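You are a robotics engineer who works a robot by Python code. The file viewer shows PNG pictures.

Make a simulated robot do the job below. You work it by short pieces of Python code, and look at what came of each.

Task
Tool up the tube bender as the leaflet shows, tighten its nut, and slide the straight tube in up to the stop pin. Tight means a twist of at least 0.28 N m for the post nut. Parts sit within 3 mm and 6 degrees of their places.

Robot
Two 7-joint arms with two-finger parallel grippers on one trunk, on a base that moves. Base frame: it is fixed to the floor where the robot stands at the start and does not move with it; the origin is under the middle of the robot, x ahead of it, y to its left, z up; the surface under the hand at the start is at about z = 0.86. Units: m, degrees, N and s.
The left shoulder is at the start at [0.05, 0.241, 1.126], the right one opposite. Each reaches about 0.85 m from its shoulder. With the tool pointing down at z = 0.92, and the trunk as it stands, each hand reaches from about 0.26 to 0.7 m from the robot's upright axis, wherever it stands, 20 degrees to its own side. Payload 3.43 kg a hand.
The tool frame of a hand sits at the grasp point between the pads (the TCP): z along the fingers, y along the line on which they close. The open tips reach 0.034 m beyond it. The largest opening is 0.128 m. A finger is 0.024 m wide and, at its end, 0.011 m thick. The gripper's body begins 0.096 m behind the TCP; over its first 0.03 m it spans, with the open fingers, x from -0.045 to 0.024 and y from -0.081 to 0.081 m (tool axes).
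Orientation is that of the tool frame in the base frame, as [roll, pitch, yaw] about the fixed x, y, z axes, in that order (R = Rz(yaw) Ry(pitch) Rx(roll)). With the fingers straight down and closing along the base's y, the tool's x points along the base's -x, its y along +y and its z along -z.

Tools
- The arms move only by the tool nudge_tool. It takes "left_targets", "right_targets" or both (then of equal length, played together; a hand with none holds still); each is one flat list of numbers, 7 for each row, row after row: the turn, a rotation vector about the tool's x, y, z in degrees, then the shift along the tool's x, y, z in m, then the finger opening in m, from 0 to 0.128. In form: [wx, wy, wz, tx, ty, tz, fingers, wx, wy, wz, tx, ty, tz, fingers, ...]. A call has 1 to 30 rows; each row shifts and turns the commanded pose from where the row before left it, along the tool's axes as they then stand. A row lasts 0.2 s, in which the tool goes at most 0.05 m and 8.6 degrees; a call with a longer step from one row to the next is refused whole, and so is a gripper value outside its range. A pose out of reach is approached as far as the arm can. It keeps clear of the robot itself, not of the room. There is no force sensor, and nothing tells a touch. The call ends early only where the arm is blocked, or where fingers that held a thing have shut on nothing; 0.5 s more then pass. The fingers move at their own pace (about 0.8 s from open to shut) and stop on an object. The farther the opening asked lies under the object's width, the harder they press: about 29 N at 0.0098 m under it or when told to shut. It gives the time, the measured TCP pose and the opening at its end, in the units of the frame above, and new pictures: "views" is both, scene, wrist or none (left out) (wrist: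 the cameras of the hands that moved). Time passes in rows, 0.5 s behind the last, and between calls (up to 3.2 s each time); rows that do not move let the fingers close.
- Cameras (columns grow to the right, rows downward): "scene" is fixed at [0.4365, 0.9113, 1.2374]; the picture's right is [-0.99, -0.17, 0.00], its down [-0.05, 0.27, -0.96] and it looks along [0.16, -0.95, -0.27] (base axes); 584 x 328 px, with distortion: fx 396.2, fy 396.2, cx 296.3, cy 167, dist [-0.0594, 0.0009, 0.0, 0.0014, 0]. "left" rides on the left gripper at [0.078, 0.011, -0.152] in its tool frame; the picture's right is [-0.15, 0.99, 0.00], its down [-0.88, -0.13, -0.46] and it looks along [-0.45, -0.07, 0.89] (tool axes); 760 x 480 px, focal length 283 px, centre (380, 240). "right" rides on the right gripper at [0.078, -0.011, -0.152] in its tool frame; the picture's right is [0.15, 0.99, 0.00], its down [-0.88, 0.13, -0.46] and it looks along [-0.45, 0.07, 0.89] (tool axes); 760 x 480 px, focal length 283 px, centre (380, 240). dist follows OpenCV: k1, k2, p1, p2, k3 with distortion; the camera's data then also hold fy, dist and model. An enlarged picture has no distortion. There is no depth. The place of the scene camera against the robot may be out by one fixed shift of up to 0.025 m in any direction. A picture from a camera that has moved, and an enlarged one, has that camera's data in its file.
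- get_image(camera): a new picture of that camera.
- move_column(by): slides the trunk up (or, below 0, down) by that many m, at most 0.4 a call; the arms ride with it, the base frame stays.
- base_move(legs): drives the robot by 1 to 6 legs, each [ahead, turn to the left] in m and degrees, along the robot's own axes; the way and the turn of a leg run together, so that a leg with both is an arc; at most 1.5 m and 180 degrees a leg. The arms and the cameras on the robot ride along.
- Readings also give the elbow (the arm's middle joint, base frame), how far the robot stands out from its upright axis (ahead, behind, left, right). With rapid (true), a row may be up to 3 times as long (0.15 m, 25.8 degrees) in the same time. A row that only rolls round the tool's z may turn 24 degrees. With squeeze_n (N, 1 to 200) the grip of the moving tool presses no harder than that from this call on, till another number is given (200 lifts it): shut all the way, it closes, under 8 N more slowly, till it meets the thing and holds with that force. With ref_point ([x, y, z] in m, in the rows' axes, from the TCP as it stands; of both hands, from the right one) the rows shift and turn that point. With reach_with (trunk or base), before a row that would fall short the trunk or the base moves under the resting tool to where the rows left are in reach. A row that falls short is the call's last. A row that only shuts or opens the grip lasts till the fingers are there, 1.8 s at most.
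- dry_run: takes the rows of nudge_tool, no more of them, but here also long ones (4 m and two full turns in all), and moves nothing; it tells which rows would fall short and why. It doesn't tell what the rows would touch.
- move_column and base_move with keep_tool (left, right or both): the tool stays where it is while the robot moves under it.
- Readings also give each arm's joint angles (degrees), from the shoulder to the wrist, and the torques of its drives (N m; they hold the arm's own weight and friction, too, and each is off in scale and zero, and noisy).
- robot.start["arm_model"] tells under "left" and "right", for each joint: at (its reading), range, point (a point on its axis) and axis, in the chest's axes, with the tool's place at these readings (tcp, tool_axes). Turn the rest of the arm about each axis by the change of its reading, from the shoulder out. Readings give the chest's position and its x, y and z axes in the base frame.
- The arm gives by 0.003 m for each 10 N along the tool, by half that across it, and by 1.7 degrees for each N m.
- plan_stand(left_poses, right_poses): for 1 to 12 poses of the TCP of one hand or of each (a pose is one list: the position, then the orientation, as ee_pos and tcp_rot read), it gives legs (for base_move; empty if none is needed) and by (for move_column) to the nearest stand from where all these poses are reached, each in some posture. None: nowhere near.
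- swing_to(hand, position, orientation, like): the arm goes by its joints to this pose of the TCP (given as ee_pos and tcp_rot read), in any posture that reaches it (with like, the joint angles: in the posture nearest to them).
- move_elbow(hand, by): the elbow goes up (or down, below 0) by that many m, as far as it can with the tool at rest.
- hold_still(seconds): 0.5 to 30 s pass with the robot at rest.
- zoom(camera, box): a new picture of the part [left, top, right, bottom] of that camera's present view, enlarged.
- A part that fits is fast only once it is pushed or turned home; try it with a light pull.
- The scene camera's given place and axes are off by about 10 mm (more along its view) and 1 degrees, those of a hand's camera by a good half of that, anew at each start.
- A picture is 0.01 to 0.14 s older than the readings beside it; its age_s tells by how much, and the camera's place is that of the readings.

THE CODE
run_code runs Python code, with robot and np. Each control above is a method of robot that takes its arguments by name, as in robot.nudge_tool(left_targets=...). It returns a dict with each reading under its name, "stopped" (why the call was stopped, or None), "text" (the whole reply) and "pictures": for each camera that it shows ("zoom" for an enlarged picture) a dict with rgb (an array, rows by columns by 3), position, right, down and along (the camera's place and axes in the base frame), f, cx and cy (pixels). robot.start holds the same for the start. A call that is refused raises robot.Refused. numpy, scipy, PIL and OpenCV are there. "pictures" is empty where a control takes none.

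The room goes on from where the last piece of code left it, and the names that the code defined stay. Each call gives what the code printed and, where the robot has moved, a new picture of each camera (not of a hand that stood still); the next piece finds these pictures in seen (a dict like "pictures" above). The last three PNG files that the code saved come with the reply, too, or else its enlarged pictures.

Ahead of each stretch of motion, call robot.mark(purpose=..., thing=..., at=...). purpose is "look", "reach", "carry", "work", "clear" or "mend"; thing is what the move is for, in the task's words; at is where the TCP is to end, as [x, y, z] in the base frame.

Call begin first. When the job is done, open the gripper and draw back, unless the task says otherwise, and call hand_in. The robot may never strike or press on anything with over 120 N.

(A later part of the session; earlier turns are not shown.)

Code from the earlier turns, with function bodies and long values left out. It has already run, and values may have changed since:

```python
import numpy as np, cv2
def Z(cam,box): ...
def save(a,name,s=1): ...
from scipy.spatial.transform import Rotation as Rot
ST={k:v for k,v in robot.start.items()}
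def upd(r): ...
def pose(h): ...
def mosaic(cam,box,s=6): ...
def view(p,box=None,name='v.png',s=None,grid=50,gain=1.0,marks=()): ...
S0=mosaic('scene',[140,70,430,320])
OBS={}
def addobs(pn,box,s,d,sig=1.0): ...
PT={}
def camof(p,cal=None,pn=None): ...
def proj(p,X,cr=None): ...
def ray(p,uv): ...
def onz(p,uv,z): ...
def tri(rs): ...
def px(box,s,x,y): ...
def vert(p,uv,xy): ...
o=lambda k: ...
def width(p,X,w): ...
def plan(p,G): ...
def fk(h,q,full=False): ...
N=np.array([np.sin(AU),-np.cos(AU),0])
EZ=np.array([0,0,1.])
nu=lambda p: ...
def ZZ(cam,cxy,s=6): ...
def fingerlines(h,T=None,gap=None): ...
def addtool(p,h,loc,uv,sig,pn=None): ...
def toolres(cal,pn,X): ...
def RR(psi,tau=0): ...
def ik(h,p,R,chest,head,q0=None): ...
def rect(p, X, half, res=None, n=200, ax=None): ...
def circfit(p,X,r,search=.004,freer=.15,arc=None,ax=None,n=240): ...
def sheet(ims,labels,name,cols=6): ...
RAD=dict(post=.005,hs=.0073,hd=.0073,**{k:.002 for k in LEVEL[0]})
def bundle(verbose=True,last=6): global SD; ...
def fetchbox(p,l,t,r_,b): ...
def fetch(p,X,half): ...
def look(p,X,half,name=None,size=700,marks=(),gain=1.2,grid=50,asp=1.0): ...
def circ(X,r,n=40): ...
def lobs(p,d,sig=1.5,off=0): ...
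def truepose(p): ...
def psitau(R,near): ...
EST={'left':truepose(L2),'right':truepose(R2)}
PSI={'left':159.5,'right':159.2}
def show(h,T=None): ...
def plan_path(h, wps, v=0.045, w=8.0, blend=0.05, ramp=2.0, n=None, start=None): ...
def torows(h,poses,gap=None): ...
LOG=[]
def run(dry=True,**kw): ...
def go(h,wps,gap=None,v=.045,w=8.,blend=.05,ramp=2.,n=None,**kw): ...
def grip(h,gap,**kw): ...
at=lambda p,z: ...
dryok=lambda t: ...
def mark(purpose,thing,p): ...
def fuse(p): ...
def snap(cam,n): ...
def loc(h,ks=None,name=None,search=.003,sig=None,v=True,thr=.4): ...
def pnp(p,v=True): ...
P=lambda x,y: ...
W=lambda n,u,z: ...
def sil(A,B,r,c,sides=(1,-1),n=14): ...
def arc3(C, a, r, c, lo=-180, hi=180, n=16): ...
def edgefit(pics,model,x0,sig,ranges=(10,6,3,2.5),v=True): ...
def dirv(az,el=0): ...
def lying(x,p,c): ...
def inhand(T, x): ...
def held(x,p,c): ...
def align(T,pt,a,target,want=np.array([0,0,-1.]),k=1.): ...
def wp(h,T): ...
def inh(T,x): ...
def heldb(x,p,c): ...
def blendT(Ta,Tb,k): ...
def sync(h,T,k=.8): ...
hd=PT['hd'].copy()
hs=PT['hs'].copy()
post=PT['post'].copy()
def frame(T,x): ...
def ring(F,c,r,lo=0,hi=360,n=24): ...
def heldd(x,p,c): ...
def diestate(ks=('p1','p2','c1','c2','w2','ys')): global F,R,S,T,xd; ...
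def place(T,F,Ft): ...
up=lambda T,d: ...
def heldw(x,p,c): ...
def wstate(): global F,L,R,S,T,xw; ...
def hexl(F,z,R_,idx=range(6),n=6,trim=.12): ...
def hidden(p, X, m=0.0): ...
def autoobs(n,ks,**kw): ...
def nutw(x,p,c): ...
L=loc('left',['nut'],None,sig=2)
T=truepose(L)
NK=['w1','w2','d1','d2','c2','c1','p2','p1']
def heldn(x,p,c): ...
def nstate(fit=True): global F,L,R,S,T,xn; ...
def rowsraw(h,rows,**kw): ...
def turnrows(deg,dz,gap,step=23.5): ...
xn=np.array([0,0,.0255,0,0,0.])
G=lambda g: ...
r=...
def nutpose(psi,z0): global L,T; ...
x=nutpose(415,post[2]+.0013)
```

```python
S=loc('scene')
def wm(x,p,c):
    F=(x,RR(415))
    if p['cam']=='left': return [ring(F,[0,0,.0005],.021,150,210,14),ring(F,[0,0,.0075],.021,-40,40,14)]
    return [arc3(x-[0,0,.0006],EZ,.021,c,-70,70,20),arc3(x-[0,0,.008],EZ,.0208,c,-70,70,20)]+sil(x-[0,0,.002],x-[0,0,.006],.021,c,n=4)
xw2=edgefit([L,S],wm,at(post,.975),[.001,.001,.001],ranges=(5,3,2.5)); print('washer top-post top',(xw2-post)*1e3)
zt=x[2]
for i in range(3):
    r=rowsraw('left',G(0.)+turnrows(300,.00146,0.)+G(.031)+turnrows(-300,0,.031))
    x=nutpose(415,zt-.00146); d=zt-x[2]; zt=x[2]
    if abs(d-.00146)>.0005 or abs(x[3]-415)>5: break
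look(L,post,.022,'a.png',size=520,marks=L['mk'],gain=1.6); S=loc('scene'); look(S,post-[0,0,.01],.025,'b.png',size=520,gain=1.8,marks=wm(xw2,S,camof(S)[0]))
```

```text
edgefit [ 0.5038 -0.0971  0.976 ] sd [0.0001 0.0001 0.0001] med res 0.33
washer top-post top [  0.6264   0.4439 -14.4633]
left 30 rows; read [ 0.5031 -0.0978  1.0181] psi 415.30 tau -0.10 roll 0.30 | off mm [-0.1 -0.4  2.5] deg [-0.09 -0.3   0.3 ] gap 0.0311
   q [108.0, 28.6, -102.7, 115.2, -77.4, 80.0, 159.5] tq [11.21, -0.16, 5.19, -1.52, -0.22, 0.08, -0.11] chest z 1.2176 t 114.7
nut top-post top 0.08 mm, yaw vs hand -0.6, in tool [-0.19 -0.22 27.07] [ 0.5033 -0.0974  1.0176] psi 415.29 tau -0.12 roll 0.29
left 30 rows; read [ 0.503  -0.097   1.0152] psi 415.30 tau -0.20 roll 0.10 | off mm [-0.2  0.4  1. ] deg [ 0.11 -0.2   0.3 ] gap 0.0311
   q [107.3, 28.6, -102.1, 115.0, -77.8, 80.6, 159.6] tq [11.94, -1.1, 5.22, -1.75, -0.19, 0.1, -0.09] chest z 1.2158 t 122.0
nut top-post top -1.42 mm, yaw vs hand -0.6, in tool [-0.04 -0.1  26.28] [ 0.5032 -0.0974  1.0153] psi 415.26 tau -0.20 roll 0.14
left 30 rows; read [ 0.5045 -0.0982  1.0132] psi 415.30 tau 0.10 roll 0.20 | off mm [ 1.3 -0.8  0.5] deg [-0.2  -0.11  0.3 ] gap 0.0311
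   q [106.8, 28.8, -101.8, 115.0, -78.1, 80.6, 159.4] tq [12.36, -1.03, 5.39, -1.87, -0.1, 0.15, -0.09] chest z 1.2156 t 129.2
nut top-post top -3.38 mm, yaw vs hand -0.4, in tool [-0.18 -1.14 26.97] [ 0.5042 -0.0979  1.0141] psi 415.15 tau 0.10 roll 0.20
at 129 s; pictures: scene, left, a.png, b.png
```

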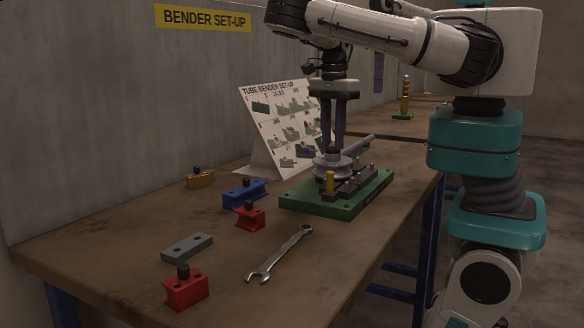

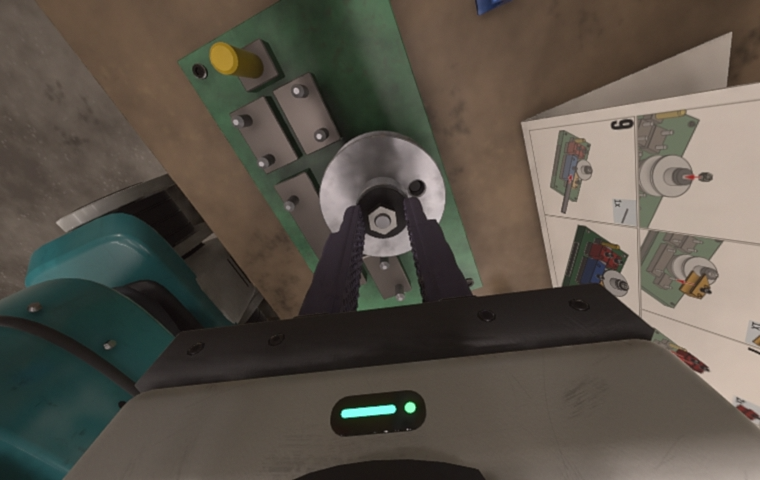

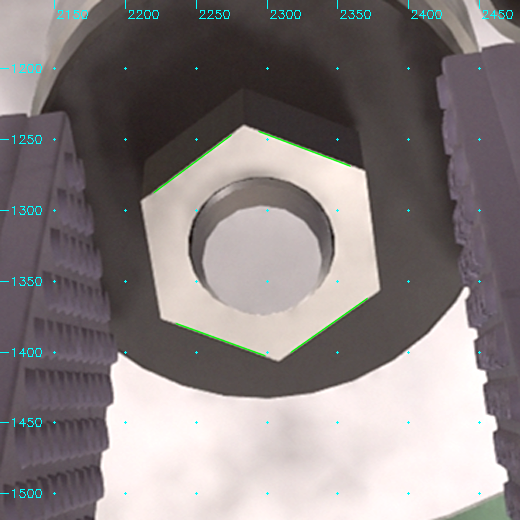

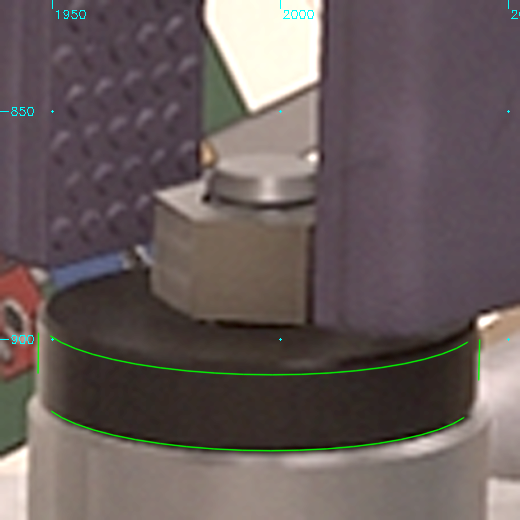

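```python
r=rowsraw('left',[[0,0,0,-.0001,-.0008,.0005,.027]]+G(0.)+turnrows(300,.00146,0.))
x=nutpose(115,zt-.0012)
print([ (l['time_s'],l['left_joint torques'][6]) for l in LOG[-14:]])
S=loc('scene'); save(np.hstack([look(L,post,.022,size=520,marks=L['mk'],gain=1.6),look(S,post-[0,0,.01],.025,size=520,gain=2)]),'a.png')
```

```text
left 16 rows; read [ 0.5021 -0.0964  1.0125] psi 114.80 tau 0.10 roll 0.00 | off mm [-0.4  0.6  1.8] deg [-0.09 -0.04 -0.2 ] gap 0.02
   q [95.1, 30.0, -89.6, 115.4, -84.8, 90.7, -139.2] tq [11.5, -1.43, 6.05, -1.2, -0.21, -0.36, -0.07] chest z 1.2159 t 133.3
nut top-post top -4.30 mm, yaw vs hand -12.0, in tool [-1.74  0.02 25.8 ] [ 0.5024 -0.0959  1.012 ] psi 114.80 tau 0.08 roll 0.06
[(91.2, -0.06), (92.3, -0.02), (93.1, -0.1), (97.0, -0.15), (98.1, -0.03), (99.0, -0.05), (99.7, -0.08), (100.6, -0.12), (103.8, -0.13), (107.4, -0.1), (114.7, -0.11), (122.0, -0.09), (129.2, -0.09), (133.3, -0.07)]
at 133 s; pictures: scene, left, a.png
```

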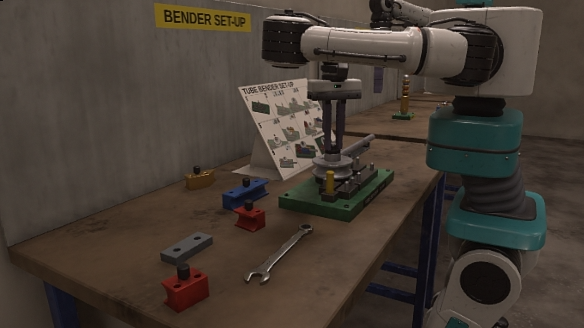

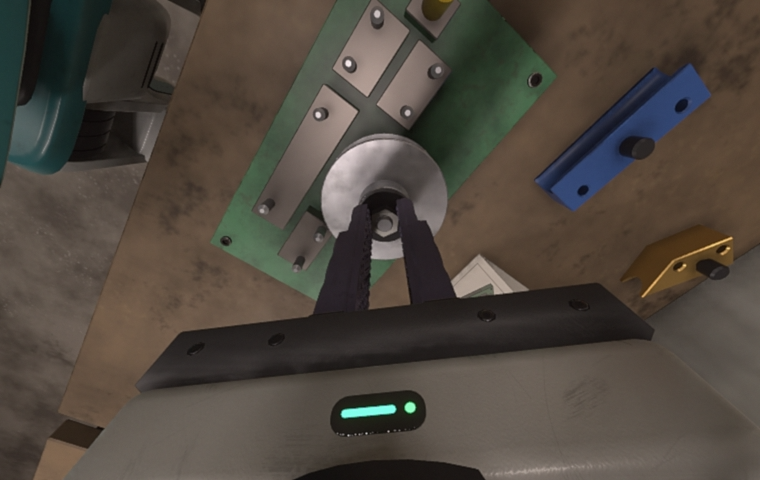

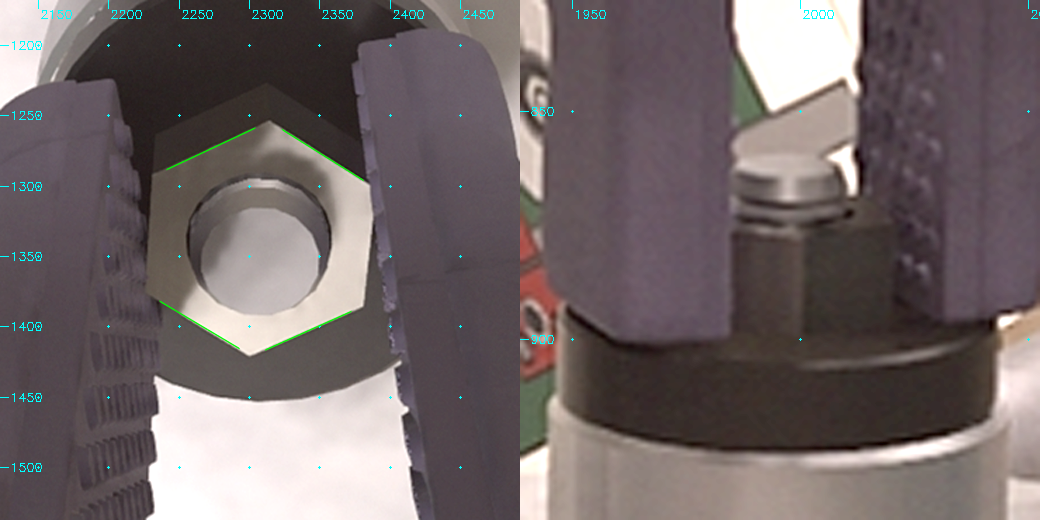

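```python
base7=np.mean([l['left_joint torques'][6] for l in LOG[:-1]]); print('baseline',base7,np.std([l['left_joint torques'][6] for l in LOG[:-1]]))
yaw=x[3]
for d in (15,3,3):
    r=rowsraw('left',[[0,0,d/2,0,0,0,0.]]*2)
    r2=upd(robot.hold_still(seconds=.5))
    x=nutpose(yaw,post[2]-.0043); yaw=x[3]
    print('>> twist',r['left_joint torques'][6]-base7,r2['left_joint torques'][6]-base7,'gap',r2['left_finger_gap'],'nut yaw',yaw)
look(L,post,.022,'a.png',size=520,marks=L['mk'],gain=1.6)
```

```text
baseline -0.08410714285714287 0.03266588356343039
left 2 rows; read [ 0.5036 -0.0955  1.0112] psi 100.70 tau -0.10 roll 0.10 | off mm [1.1 1.5 0.5] deg [ 0.12 -0.08  0.7 ] gap 0.0183
   q [94.6, 29.8, -89.0, 115.3, -85.1, 91.3, -153.3] tq [11.25, -1.97, 5.96, 0.17, 0.24, -0.2, -0.46] chest z 1.2159 t 134.1
nut top-post top -4.48 mm, yaw vs hand 1.8, in tool [-0.98 -0.02 25.89] [ 0.503  -0.0966  1.0119] psi 100.48 tau -0.04 roll 0.12
>> twist -0.37589285714285714 -0.2058928571428571 gap 0.0183 nut yaw 102.24482759006094
left 2 rows; read [ 0.5035 -0.0954  1.0112] psi 97.70 tau 0.10 roll 0.10 | off mm [1.  1.6 0.5] deg [-0.09 -0.11  0.7 ] gap 0.0185
   q [94.5, 29.8, -88.9, 115.3, -85.2, 91.4, -156.0] tq [11.57, -1.29, 5.8, -0.63, -0.07, 0.01, -0.59] chest z 1.2159 t 135.2
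nut top-post top -4.53 mm, yaw vs hand 4.2, in tool [-1.18 -0.02 25.93] [ 0.503  -0.0963  1.0119] psi 97.64 tau -0.00 roll 0.15
>> twist -0.5058928571428571 -0.44589285714285715 gap 0.0185 nut yaw 101.87432786288437
left 2 rows; read [ 0.5035 -0.0952  1.0112] psi 94.80 tau -0.00 roll 0.10 | off mm [1.  1.8 0.5] deg [ 0.01 -0.1   0.8 ] gap 0.0191
   q [94.4, 29.8, -88.8, 115.4, -85.3, 91.5, -159.0] tq [11.27, -2.16, 6.09, 0.24, 0.3, -0.16, -0.53] chest z 1.2159 t 136.3
nut top-post top -4.42 mm, yaw vs hand 7.0, in tool [-1.32 -0.01 25.89] [ 0.503  -0.0962  1.012 ] psi 94.61 tau -0.02 roll 0.21
>> twist -0.44589285714285715 -0.3458928571428571 gap 0.0191 nut yaw 101.63875741883032
at 137 s; pictures: scene, left, a.png
```

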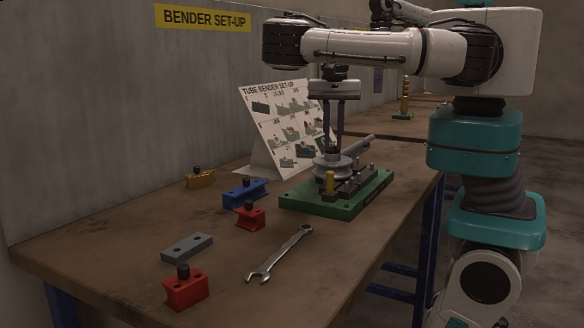

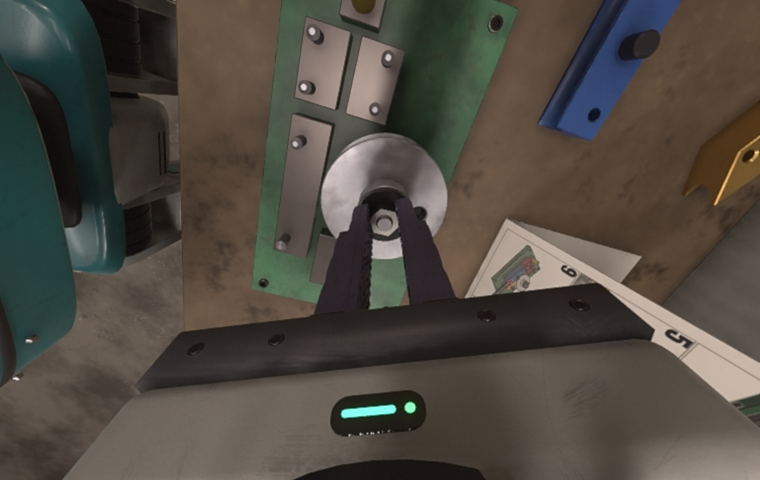

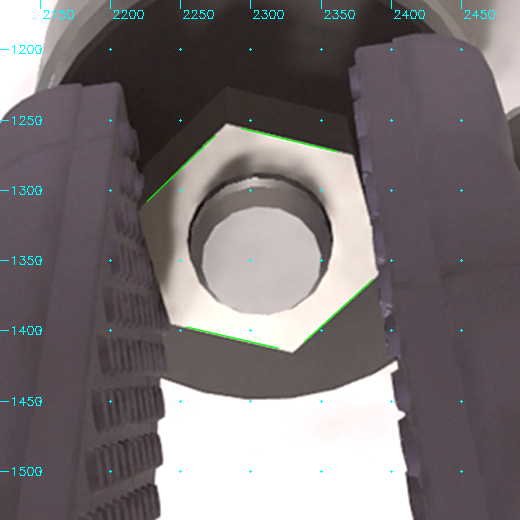

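```python
mark('clear','post nut',at(post,1.06))
r=rowsraw('left',G(.040))
x=nutpose(yaw,post[2]-.0044); S=loc('scene'); R=loc('right',['p1','p2','c1','w2'],v=False)
Fn=(x[:3],RR(x[3]))
a=look(S,post-[0,0,.012],.016,size=700,gain=3,grid=0); b_=look(S,post-[0,0,.012],.016,size=700,gain=3,grid=0,marks=hexl(Fn,0,.011)+hexl((at(post,xw2[2]),Fn[1]),0,.011))
save(np.hstack([a,b_]),'a.png')
look(R,post-[0,0,.012],.03,'b.png',size=600,gain=1.6)
```

```text
left 1 rows; read [ 0.5014 -0.0963  1.0116] psi 94.10 tau 0.10 roll 0.10 | off mm [-1.1  0.7  0.9] deg [-0.09 -0.11  0.1 ] gap 0.0399
   q [94.4, 29.8, -88.8, 115.6, -85.3, 91.5, -159.4] tq [11.82, -0.68, 5.65, -0.86, -0.19, 0.2, -0.11] chest z 1.2159 t 137.3
nut top-post top -4.60 mm, yaw vs hand 7.2, in tool [-1.04  1.61 26.12] [ 0.5014 -0.0966  1.012 ] psi 94.16 tau 0.05 roll 0.20
at 137 s; pictures: scene, left, a.png, b.png
```

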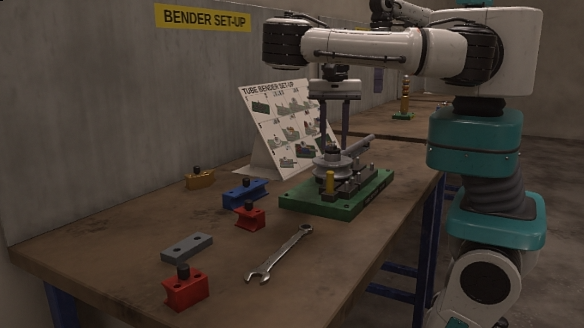

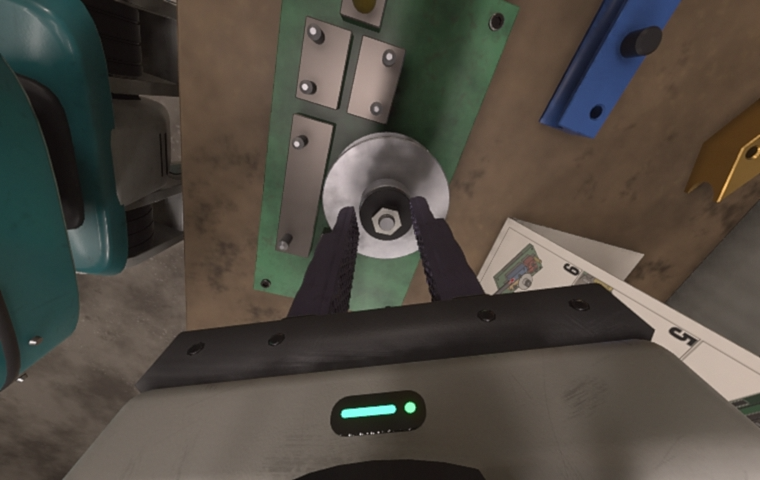

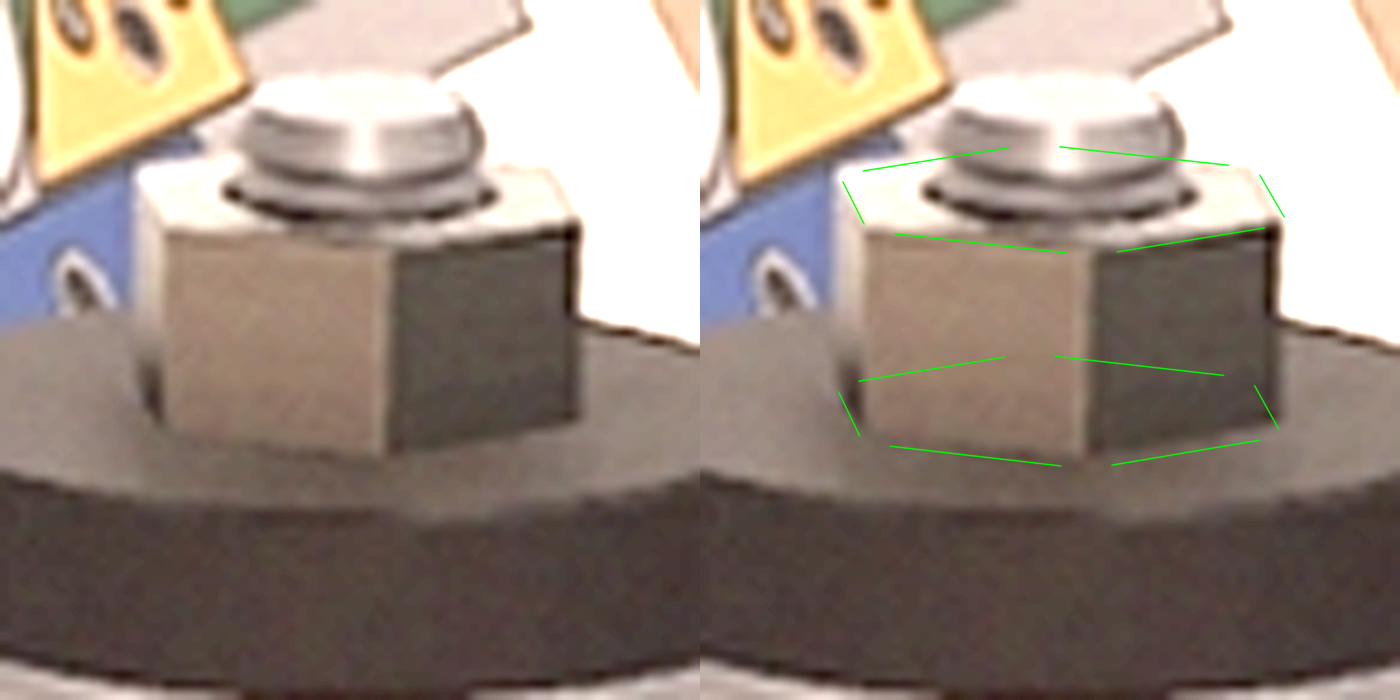

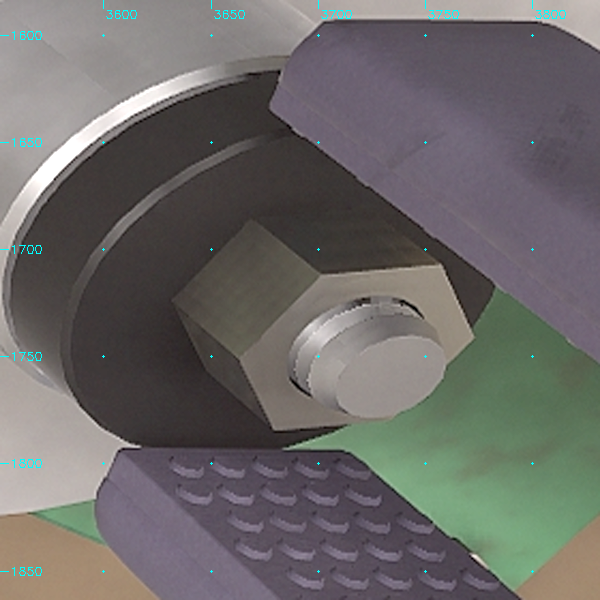

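```python
def wm(x,p,c):
    C=x[:3]
    if p['cam']=='left': F=(C,RR(94)); return [ring(F,[0,0,.0007],.021,150,210,14),ring(F,[0,0,x[3]-.0007],.021,-40,40,14)]
    return [arc3(C,EZ,.0203,c,110,140,8),arc3(C,EZ,.0203,c,-140,-125,5),arc3(C-[0,0,.0007],EZ,.021,c,-60,60,20),arc3(C-[0,0,x[3]],EZ,.0204,c,-60,60,20)]
xw3=edgefit([L,S],wm,list(xw2)+[.0085],[.001,.001,.001,.001],ranges=(4,3,2.5)); print('washer top-post top',(xw3[:3]-post)*1e3)
PT['wk']=onz(S0,OBS[('S0','wk')][0],PT['wh1'][2]+.022); PT['wh2']=onz(S0,OBS[('S0','wh2')][0],PT['wh1'][2])
wk=PT['wk'].copy(); WAZ=np.degrees(np.arctan2(*(PT['wh1']-PT['wh2'])[1::-1]))%360; print(wk,nu(wk),WAZ,np.linalg.norm(PT['wh1']-PT['wh2']))
def plan_path(h,wps,v=.045,w=8.0,blend=.05,ramp=2.0,n=None,start=None,wroll=None):
    p0,R0_=start or EST[h]; a,b=psitau(R0_,PSI[h])
    def vec(p,psi,tau,R=None):
        e=np.zeros(3) if R is None else np.degrees(Rot.from_matrix(RR(psi,tau).T@R).as_rotvec())
        return np.concatenate([p,[psi,tau],e])
    W_=[vec(p0,a,b,R0_)]+[vec(*q) for q in wps]
    pts=[W_[0]]
    def line(a,b): return [a+(b-a)*t for t in np.linspace(0,1,60)[1:]]
    for i in range(1,len(W_)-1):
        d0=np.linalg.norm((W_[i]-W_[i-1])[:3]); d1=np.linalg.norm((W_[i+1]-W_[i])[:3])
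        A=W_[i]+(W_[i-1]-W_[i])*min(.5,blend/max(d0,1e-6)); B=W_[i]+(W_[i+1]-W_[i])*min(.5,blend/max(d1,1e-6))
        pts+=line(pts[-1],A); pts+=[(1-t)**2*A+2*t*(1-t)*W_[i]+t*t*B for t in np.linspace(0,1,40)[1:]]
    pts+=line(pts[-1],W_[-1]); pts=np.array(pts); d=np.diff(pts,axis=0)
    ww=np.full(len(d),float(w))
    if wroll:
        pure=np.linalg.norm(d[:,4:],axis=1)<1e-7; c=np.cumsum(abs(d[:,3]))
        dist=np.abs(c[:,None]-c[None,~pure]).min(1) if (~pure).any() else np.full(len(d),1e3)
        ww=np.clip(w+(dist-w)*.5,w,wroll)
    dt=np.maximum(np.linalg.norm(d[:,:3],axis=1)/v,np.linalg.norm(d[:,3:],axis=1)/ww)+1e-9
    s=np.concatenate([[0],np.cumsum(dt)]); T_=s[-1]
    nn=max(int(np.ceil(T_+ramp)),2); nn=max(nn,n or 0)
    tt=np.linspace(0,nn,nn*20+1); vel=np.minimum(1,np.minimum(tt,nn-tt)/max(ramp,1e-6)); S_=np.concatenate([[0],np.cumsum((vel[1:]+vel[:-1])/2)]); S_=S_[20::20]/S_[-1]*T_
    out=np.stack([np.interp(S_,s,pts[:,k]) for k in range(8)],1)
    return [(o[:3],RR(o[3],o[4])@Rot.from_rotvec(np.radians(o[5:])).as_matrix(),o[3]) for o in out]
def knobgrip(k,psi,tau=0): return k-[0,0,.008 if tau else .0095]-.0255*RR(psi,tau)[:,2]
PS=340; TAU=-20; pg=knobgrip(wk,PS,TAU)
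EST['left']=(T[0],RR(94.1))
pl=plan_path('left',[(at(post,1.07),130,0),(W(.66,.21,1.07),285,0),(pg+[0,0,.075]-.015*N,PS,TAU),(pg+[0,0,.032],PS,TAU)],v=.04,wroll=21,blend=.04); print(len(pl))
mark('reach','wiper die',pg)
r=run(left=(pl,.04)); print(r['left_elbow'])
L=loc('left',['wk','wh1','wh2'],'a.png',sig=2.5,search=.004); T=truepose(L); S=loc('scene')
save(np.hstack([look(p,wk-[0,0,.02],.06,size=600,marks=[circ(PT[k],RAD[k]) for k in('wk','wh1','wh2')],gain=1.5) for p in(L,S)]),'b.png')
```

```text
edgefit [ 0.5038 -0.097   0.9766  0.0088] sd [0.0001 0.0001 0.0001 0.0001] med res 0.24
washer top-post top [  0.5725   0.5638 -13.8361]
[ 0.8777 -0.078   0.9191] [0.8502 0.2316 0.9191] 224.0833249659313 0.0443310635463889
23
Traceback (most recent call last):
  File "code62", line 38, in <module>
    r=run(left=(pl,.04)); print(r['left_elbow'])
  File "code17", line 46, in run
    r=upd(robot.nudge_tool(**args,**kw)); LOG.append({k:v for k,v in r.items() if k!='pictures'})
          ~~~~~~~~~~~~~~~~^^^^^^^^^^^^^
Refused: row 2 steps farther than a row can; nothing moved
at 137 s; pictures: scene, 851_zoom.png
```

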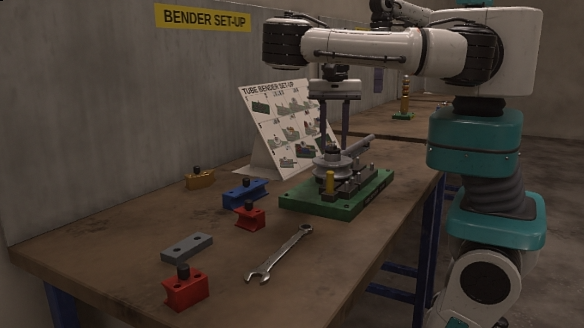

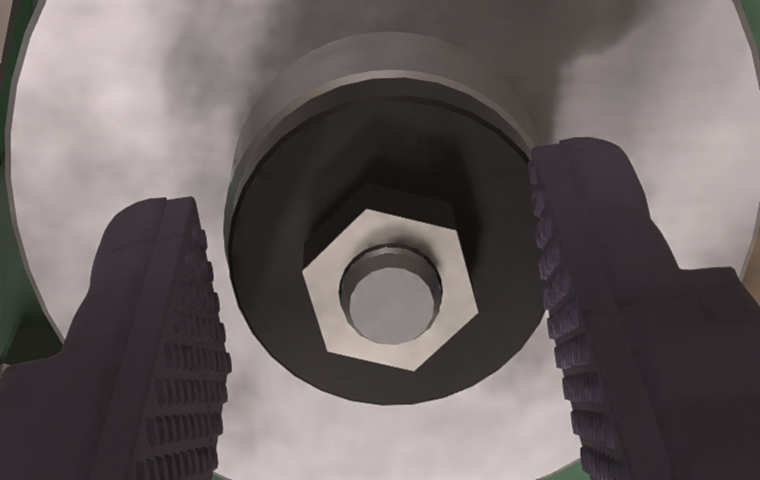

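```python
PS=330; pg=knobgrip(wk,PS,TAU)
pl=plan_path('left',[(at(post,1.07),118,-2),(pg+[0,0,.085]-.015*N,PS-12,TAU+1),(pg+[0,0,.032],PS,TAU)],v=.04,w=8.5,blend=.05,ramp=1.5); print(len(pl))
r=run(left=(pl,.04)); print(r['left_elbow'])
L=loc('left',['wk','wh1','wh2'],'a.png',sig=2.5,search=.004); T=truepose(L); S=loc('scene')
save(np.hstack([look(p,wk-[0,0,.02],.06,size=600,marks=[circ(PT[k],RAD[k]) for k in('wk','wh1','wh2')],gain=1.5) for p in(L,S)]),'b.png')
```

```text
30
left 30 rows; read [ 0.8714 -0.0758  0.9669] psi 329.90 tau -19.80 roll 0.00 | off mm [ 1.2 -2.1 -0.2] deg [ 0.1   0.17 -0.1 ] gap 0.0399
   q [91.6, 21.2, -102.2, 43.5, -84.9, 63.8, 13.3] tq [18.11, -0.24, 3.99, -1.4, -0.3, -0.33, -0.04] chest z 1.2159 t 143.8
[0.5703, 0.1491, 1.2165]
L107 [ 0.8701 -0.0726  0.9666] psi 329.86 tau -19.78 roll 0.09 | pn [-0.2  3.1  0. ] [0.01 0.   0.  ] {'wk': 2.9}
at 144 s; pictures: scene, left, a.png, b.png
```

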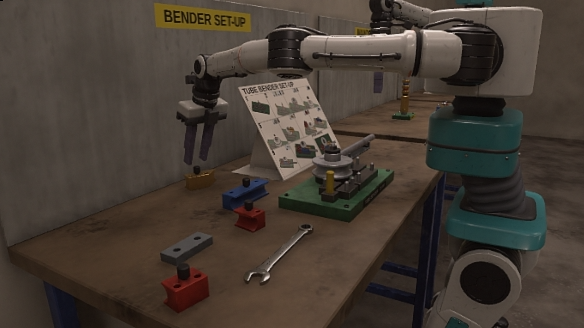

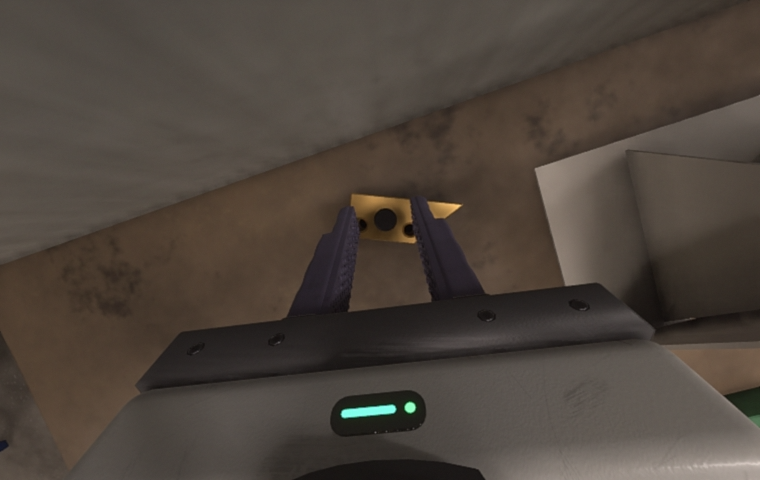

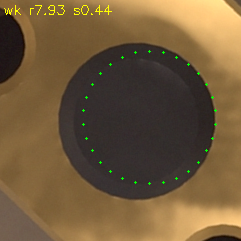

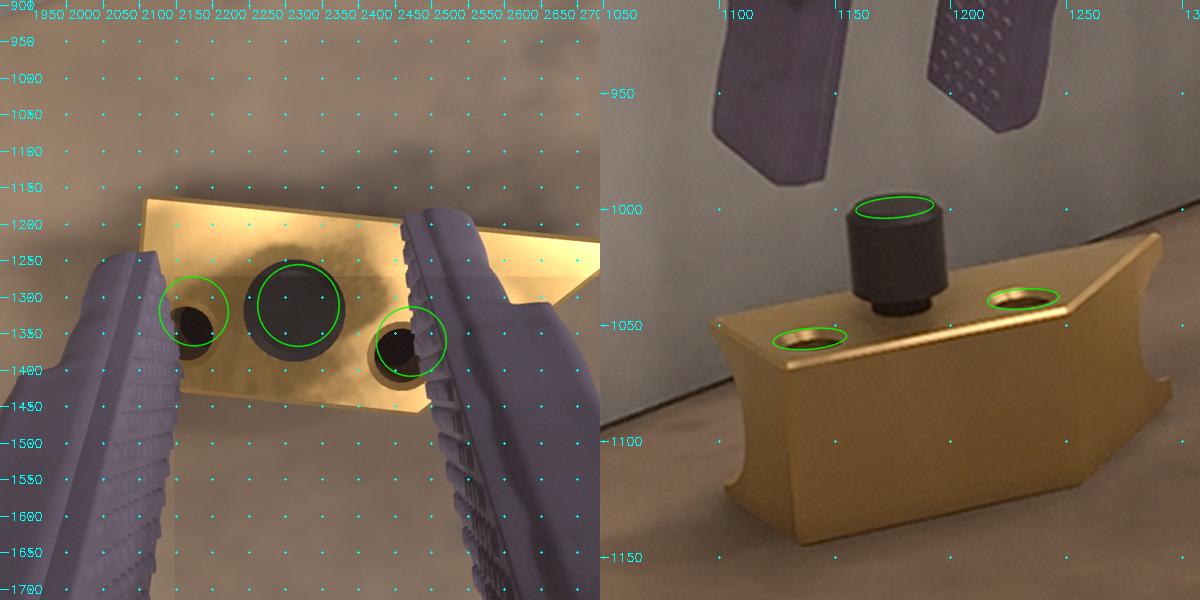

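```python
del OBS[(L['name'],'wk')]; pnp(L); T=truepose(L)
DIM={'w':dict(h=.022,x0=-.032,x1=.029,x2=.062,f=-.027,b=.010,kx=0.,ky=-.0075),
     'r':dict(h=.018,x0=-.028,x1=.028,x2=.028,f=-.027,b=.010,kx=0.,ky=-.0075),
     'b':dict(h=.050,x0=-.070,x1=.070,x2=.070,f=-.027,b=.010,kx=0.,ky=-.0075)}
def seg(F,a,b,n=10,trim=.08): a,b=np.array(a),np.array(b); return F[0]+(a+np.linspace(trim,1-trim,n)[:,None]*(b-a))@F[1].T
def dielines(F,d,c):
    V=[(d['x0'],d['f']),(d['x2'],d['f']),(d['x1'],d['b']),(d['x0'],d['b'])]; cl=(c-F[0])@F[1]; m=[]
    for i in range(4):
        a,b=V[i],V[(i+1)%4]; n=16 if i%2==0 else 8
        m.append(seg(F,(*a,.0006),(*b,.0006),n))
    for i in range(4):
        a,b=V[i],V[(i+1)%4]; n=16 if i%2==0 else 8
        m.append(seg(F,(*a,.0374),(*b,.0374),n))
    for s in(1,-1): m+=[ring(F,[s*d['h'],0,0],.007,0,345,24),ring(F,[s*d['h'],0,.0016],.0054,0,345,24)]
    K=F[0]+F[1]@[d['kx'],d['ky'],0]; a=F[1][:,2]
    m+=[arc3(K-.0195*a,a,.0095,c,100,260,16),arc3(K-.006*a,a,.0095,c,-80,80,16)]+sil(K-.018*a,K-.007*a,.0095,c,n=4)
    return m
def diemask(F,d,p,extra=None):
    c=camof(p)[0]; m=dielines(F,d,c); cl=(c-F[0])@F[1]
    V=np.array([(d['x0'],d['f']),(d['x2'],d['f']),(d['x1'],d['b']),(d['x0'],d['b'])]); out=[]
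    for j,l in enumerate(m):
        ok=np.ones(len(l),bool); Y=(l-F[0])@F[1]
        if j<8:
            e=V[(j+1)%4]-V[j%4]; nn=np.array([e[1],-e[0]]); nn/=np.linalg.norm(nn); fc=(cl[:2]-V[j%4])@nn/np.linalg.norm(cl)
            if j>=4 and fc<.06: ok[:]=False
            if j<4 and fc>-.01: ok[:]=False
        if 8<=j<12 and j%2==1:
            Q=Y+(cl-Y)*((0-Y[:,2])/(cl[2]-Y[:,2]))[:,None]; ok&=np.hypot(abs(Q[:,0])-d['h'],Q[:,1])<.0064
        if j<12:
            for z in np.linspace(-.004,-.022,7):
                Q=Y+(cl-Y)*((z-Y[:,2])/(cl[2]-Y[:,2]))[:,None]; ok&=np.hypot(Q[:,0]-d['kx'],Q[:,1]-d['ky'])>.0105
        if 'gap' in p: ok&=~hidden(p,l,.0005)
        if extra: ok&=~extra(p,l)
        out.append(ok)
    return out
def byhand(T,gap):
    def f(p,l):
        c=(camof(p)[0]-T[0])@T[1]; Y=(l-T[0])@T[1]; dd=c-Y; dd/=np.linalg.norm(dd,axis=1,keepdims=True)
        Q=Y[:,None]+np.linspace(.001,.12,100)[None,:,None]*dd[:,None]; th=np.where(Q[...,2]>-.008,.0125,.018+(-.008-Q[...,2])*.11)
        h=((abs(Q[...,0])<.014)&(abs(Q[...,1])>gap/2-.001)&(abs(Q[...,1])<gap/2+th)&(Q[...,2]<.035)).any(1)
        Qw=l[:,None]+np.linspace(.001,.25,200)[None,:,None]*(dd@T[1].T)[:,None]
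        for cc,rr,z0,z1 in((post,.055,.88,.9485),(post,.023,.9,.978),(post,.012,.9,.992),(hs,.01,.88,.961)):
            h|=((np.linalg.norm(Qw[...,:2]-cc[:2],axis=-1)<rr)&(Qw[...,2]<z1)&(Qw[...,2]>z0)).any(1)
        for Fd,d in PLACED:
            Y=(Qw-Fd[0])@Fd[1]; h|=((Y[...,0]>d['x0']-.001)&(Y[...,0]<d['x2']+.001)&(Y[...,1]>d['f'])&(Y[...,1]<d['b']+.001)&(Y[...,2]>-.001)).any(1)
            h|=((np.hypot(Y[...,0]-d['kx'],Y[...,1]-d['ky'])<.0105)&(Y[...,2]>-.023)).any(1)
        return h
    return f
PLACED=[]
def diefit(pics,kind,F0,sig,free=(),extra=None,ranges=(12,7,4,2.5),name='b.png',half=None,v=True):
    d=dict(DIM[kind]); F=F0
    for it in range(2):
        MK={p['name']:diemask(F,d,p,extra) for p in pics}
        def model(x,p,c):
            dd=dict(DIM[kind]); dd.update(zip(free,x[6:])); out=[]
            for l,ok in zip(dielines(frame(F0,x),dd,c),MK[p['name']]):
                idx=np.flatnonzero(ok)
                out+=[l[g] for g in np.split(idx,np.flatnonzero(np.diff(idx)>1)+1) if len(g)>1]
            return out
        x0=np.array([0]*6+[DIM[kind][k] for k in free],float); sg=list(sig)+[.001]*len(free)
        use=[p for p in pics if model(x0,p,camof(p)[0])]
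        if it==0: x=edgefit(use,model,x0,sg,ranges,v=False)
        else: x=edgefit(use,model,x,sg,(3,2.5),v=v)
        F=frame(F0,x); d.update(zip(free,x[6:]))
    if name:
        half=half or (d['x2']-d['x0'])*.62; sz=min(700,1560//len(pics))
        save(np.hstack([look(p,F[0]+F[1]@[(d['x0']+d['x2'])/2,-.008,.012],half,size=sz,marks=model(x,p,camof(p)[0]),gain=1.7 if p['cam']=='scene' else 1.4,grid=0) for p in pics]),name)
    return F,d
F0=((PT['wh1']+PT['wh2'])/2,RR(WAZ))
Fw,d=diefit([L,S],'w',F0,[.002,.002,.0003,.05,.05,2],free=('x0','x1','x2','f','b','kx','ky'),ranges=(16,10,5,3)); print(d,Fw[0],psitau(Fw[1],WAZ))
```

```text
L107 no marks [ 0.8703 -0.0756  0.9666] psi 329.86 tau -19.79 roll 0.10
edgefit [ 0.0007  0.0017  0.001  -0.007  -0.0083 -2.0188 -0.0323  0.0235  0.0644 -0.0264  0.0111 -0.0001 -0.008 ] sd [0.     0.     0.0001 0.0503 0.0493 0.0673 0.0001 0.0008 0.0003 0.0001 0.0001 0.0001 0.0001] med res 0.28
{'h': 0.022, 'x0': np.float64(-0.032310697525025585), 'x1': np.float64(0.023542362489235483), 'x2': np.float64(0.0643644847896758), 'f': np.float64(-0.026438715788380134), 'b': np.float64(0.011114392659864454), 'kx': np.float64(-7.450960125164572e-05), 'ky': np.float64(-0.00796793978905839)} [ 0.8717 -0.0743  0.8962] (np.float64(226.1020925892507), np.float64(0.008428432309600003))
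at 144 s; pictures: b.png
```

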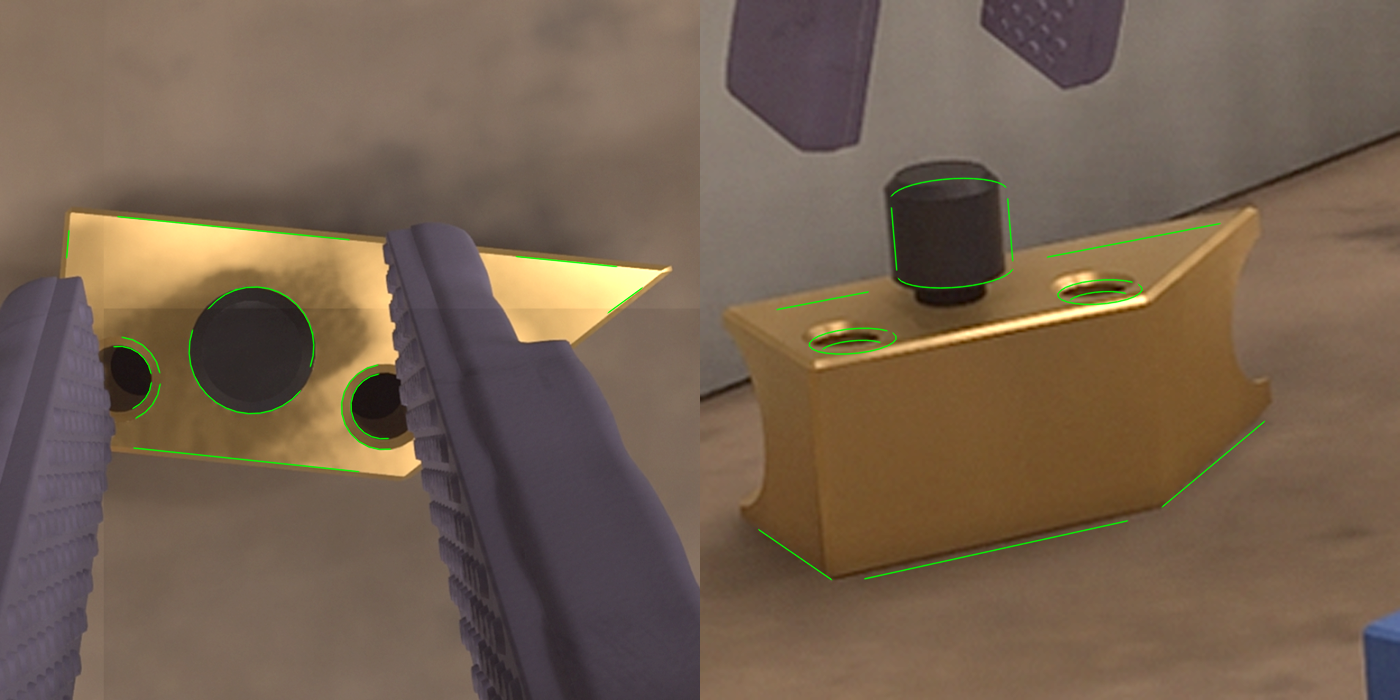

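```python
DIM['w'].update(x0=-.0325,x1=.0235,x2=.0655,f=-.027,b=.011,ky=-.008); DIM['r'].update(b=.011,ky=-.008); DIM['b'].update(b=.011,ky=-.008)
_dl=dielines
def dielines(F,d,c):
    m=_dl(F,d,c)[:12]; K=F[0]+F[1]@[d['kx'],d['ky'],0]; a=F[1][:,2]
    return m+[arc3(K-.020*a,a,.0095,c,100,260,16),arc3(K-.0055*a,a,.0095,c,-80,80,16)]+sil(K-.018*a,K-.007*a,.0095,c,n=4)
Fw,d=diefit([L],'w',(at(Fw[0],.8972),Fw[1]),[.002,.002,.00002,.02,.02,2],ranges=(6,3),name=None)
knob=lambda F,k:F[0]+F[1]@[DIM[k]['kx'],DIM[k]['ky'],-.022]
wk=knob(Fw,'w'); pg=knobgrip(wk,PS,TAU); print(wk,pg)
sync('left',T,.8)
go('left',[(pg,PS,TAU)],v=.01,gap=.032)
L=loc('left',[],None); T=truepose(L); S=loc('scene')
F1,d=diefit([L],'w',Fw,[.002,.002,.00002,.02,.02,2],ranges=(14,6,3),name=None)
e=knobgrip(knob(F1,'w'),PS,TAU)-T[0]; print('err',nu(e)*1e3)
save(np.hstack([look(p,wk-[0,0,.01],.035,size=600,marks=fingerlines('left',T),gain=1.5) for p in(L,S)]),'b.png')
```

```text
edgefit [ 0.     -0.0001  0.     -0.0028  0.0001  0.025 ] sd [0.     0.     0.     0.02   0.0199 0.0988] med res 0.48
[ 0.8776 -0.0799  0.9192] [ 0.87   -0.0755  0.9352]
left 6 rows; read [ 0.8718 -0.0753  0.936 ] psi 329.87 tau -20.30 roll -0.19 | off mm [1.8 0.2 0.8] deg [ 0.01 -0.35 -0.13] gap 0.0318
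   q [88.7, 21.0, -102.7, 43.2, -86.1, 60.5, 13.7] tq [17.51, 0.09, 3.99, -1.14, -0.26, -0.33, -0.06] chest z 1.2159 t 145.4
L109 no marks [ 0.8711 -0.0758  0.9357] psi 329.82 tau -20.26 roll -0.16
edgefit [-0.0001 -0.0013  0.     -0.0033  0.0023  0.6917] sd [0.0001 0.     0.     0.02   0.02   0.1136] med res 0.54
err [ 0.0221 -0.6324 -0.5932]
at 145 s; pictures: scene, left, b.png
```

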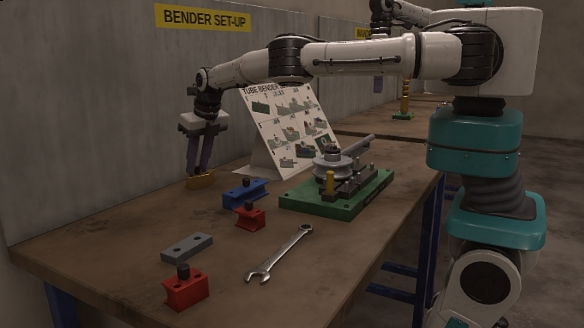

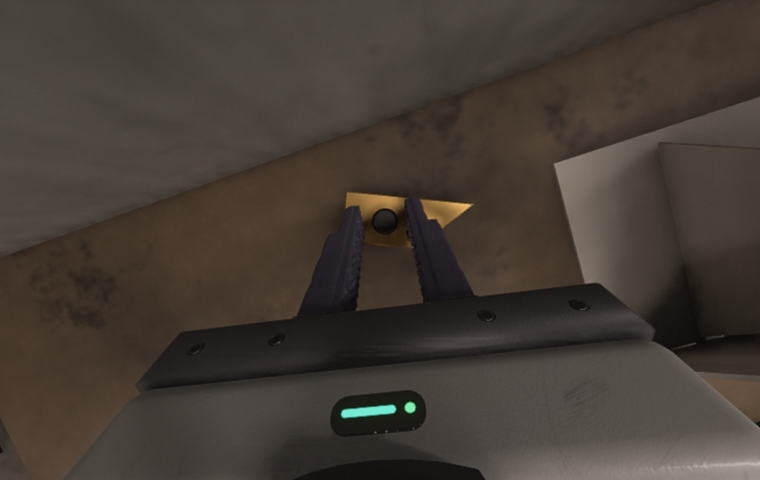

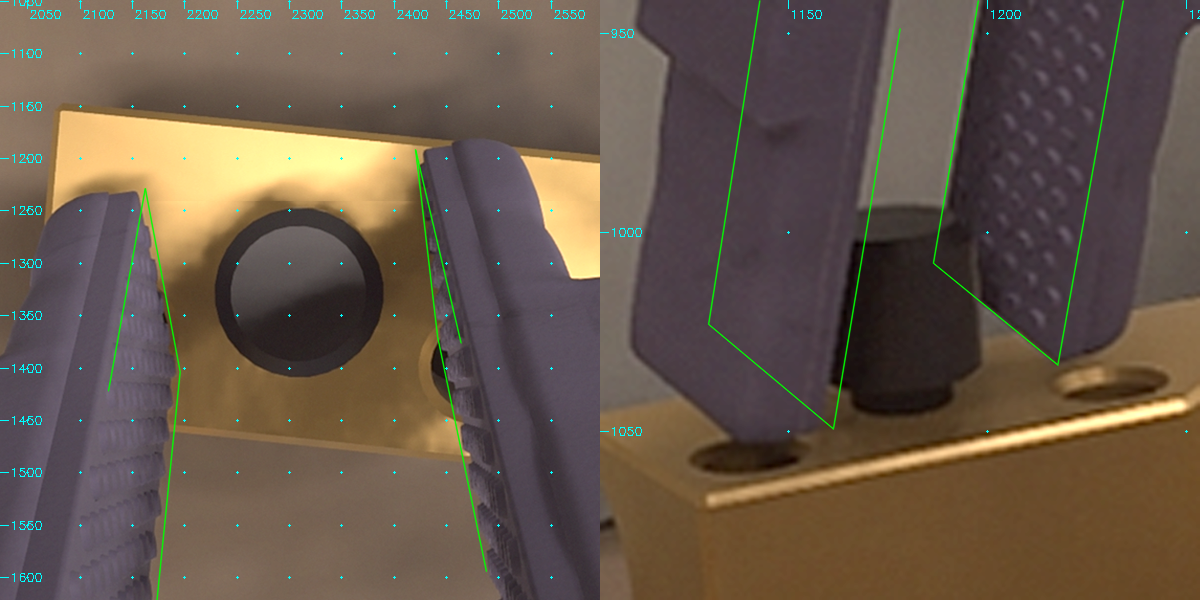

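```python
rel=lambda T,F:(T[1].T@(F[0]-T[0]),T[1].T@F[1]); comp=lambda T,H:(T[0]+T[1]@H[0],T[1]@H[1])
def fshow(F,near): return 'az %.2f tilt(n,u) %s'%(psitau(F[1],near)[0],np.round(np.degrees(nu(F[1][:,2])[:2]),2))
H=rel(T,F1); sync('left',T,.5)
grip('left',0.); assert ST['left_finger_gap']>.015
Ft=(at((PT['w1']+PT['w2'])/2,hd[2]+.038),RR(69.68))
mark('carry','wiper die',place(T,F1,Ft)[0])
go('left',[(EST['left'][0]+[0,0,.025]-.01*N,PS,TAU)],v=.01)
L=loc('left',[],None); T=truepose(L); S=loc('scene')
Fa,d=diefit([L],'w',comp(T,H),[.001,.001,.0005,2,2,2],name=None); print(fshow(Fa,226))
Fb,d=diefit([S],'w',Fa,[.001,.001,.001,2,2,2],extra=byhand(T,.018),name=None); print(fshow(Fb,226))
F,d=diefit([L,S],'w',Fa,[.001,.001,.001,2,2,2],extra=byhand(T,.018),ranges=(4,3)); print(fshow(F,226))
```

```text
left 1 rows; read [ 0.8716 -0.0755  0.9359] psi 329.83 tau -20.30 roll -0.09 | off mm [1.  0.2 0.4] deg [-0.07 -0.15 -0.08] gap 0.0182
   q [88.7, 21.0, -102.7, 43.2, -86.0, 60.5, 13.6] tq [17.96, 0.41, 3.68, -1.62, -0.45, -0.25, -0.07] chest z 1.2159 t 146.2
left 5 rows; read [ 0.863  -0.0722  0.9603] psi 330.00 tau -20.20 roll -0.00 | off mm [ 1.8 -0.  -0.2] deg [-0.1  -0.17  0.  ] gap 0.0185
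   q [91.9, 24.4, -102.9, 50.1, -86.8, 62.4, 17.2] tq [21.6, -0.5, 6.75, -2.14, -0.32, -0.83, -0.11] chest z 1.2168 t 147.5
L111 no marks [ 0.8628 -0.071   0.9608] psi 329.99 tau -20.22 roll 0.04
edgefit [-0.0008  0.0005  0.0025 -0.5694 -0.302  -0.6929] sd [0.0001 0.0001 0.0003 0.2101 0.2864 0.1007] med res 0.27
az 226.25 tilt(n,u) [-0.48  0.32]
edgefit [ 0.0199 -0.047   0.0144 -6.3968 -3.8433 -8.6355] sd [0.0005 0.0009 0.0003 0.5576 0.3974 1.0987] med res 0.61
az 235.15 tilt(n,u) [-5.24  6.02]
edgefit [-0.      0.0001  0.0004 -0.0264 -0.2196 -0.1439] sd [0.0001 0.0001 0.0001 0.2168 0.2176 0.0959] med res 0.47
az 226.39 tilt(n,u) [-0.42  0.54]
at 148 s; pictures: scene, left, b.png
```

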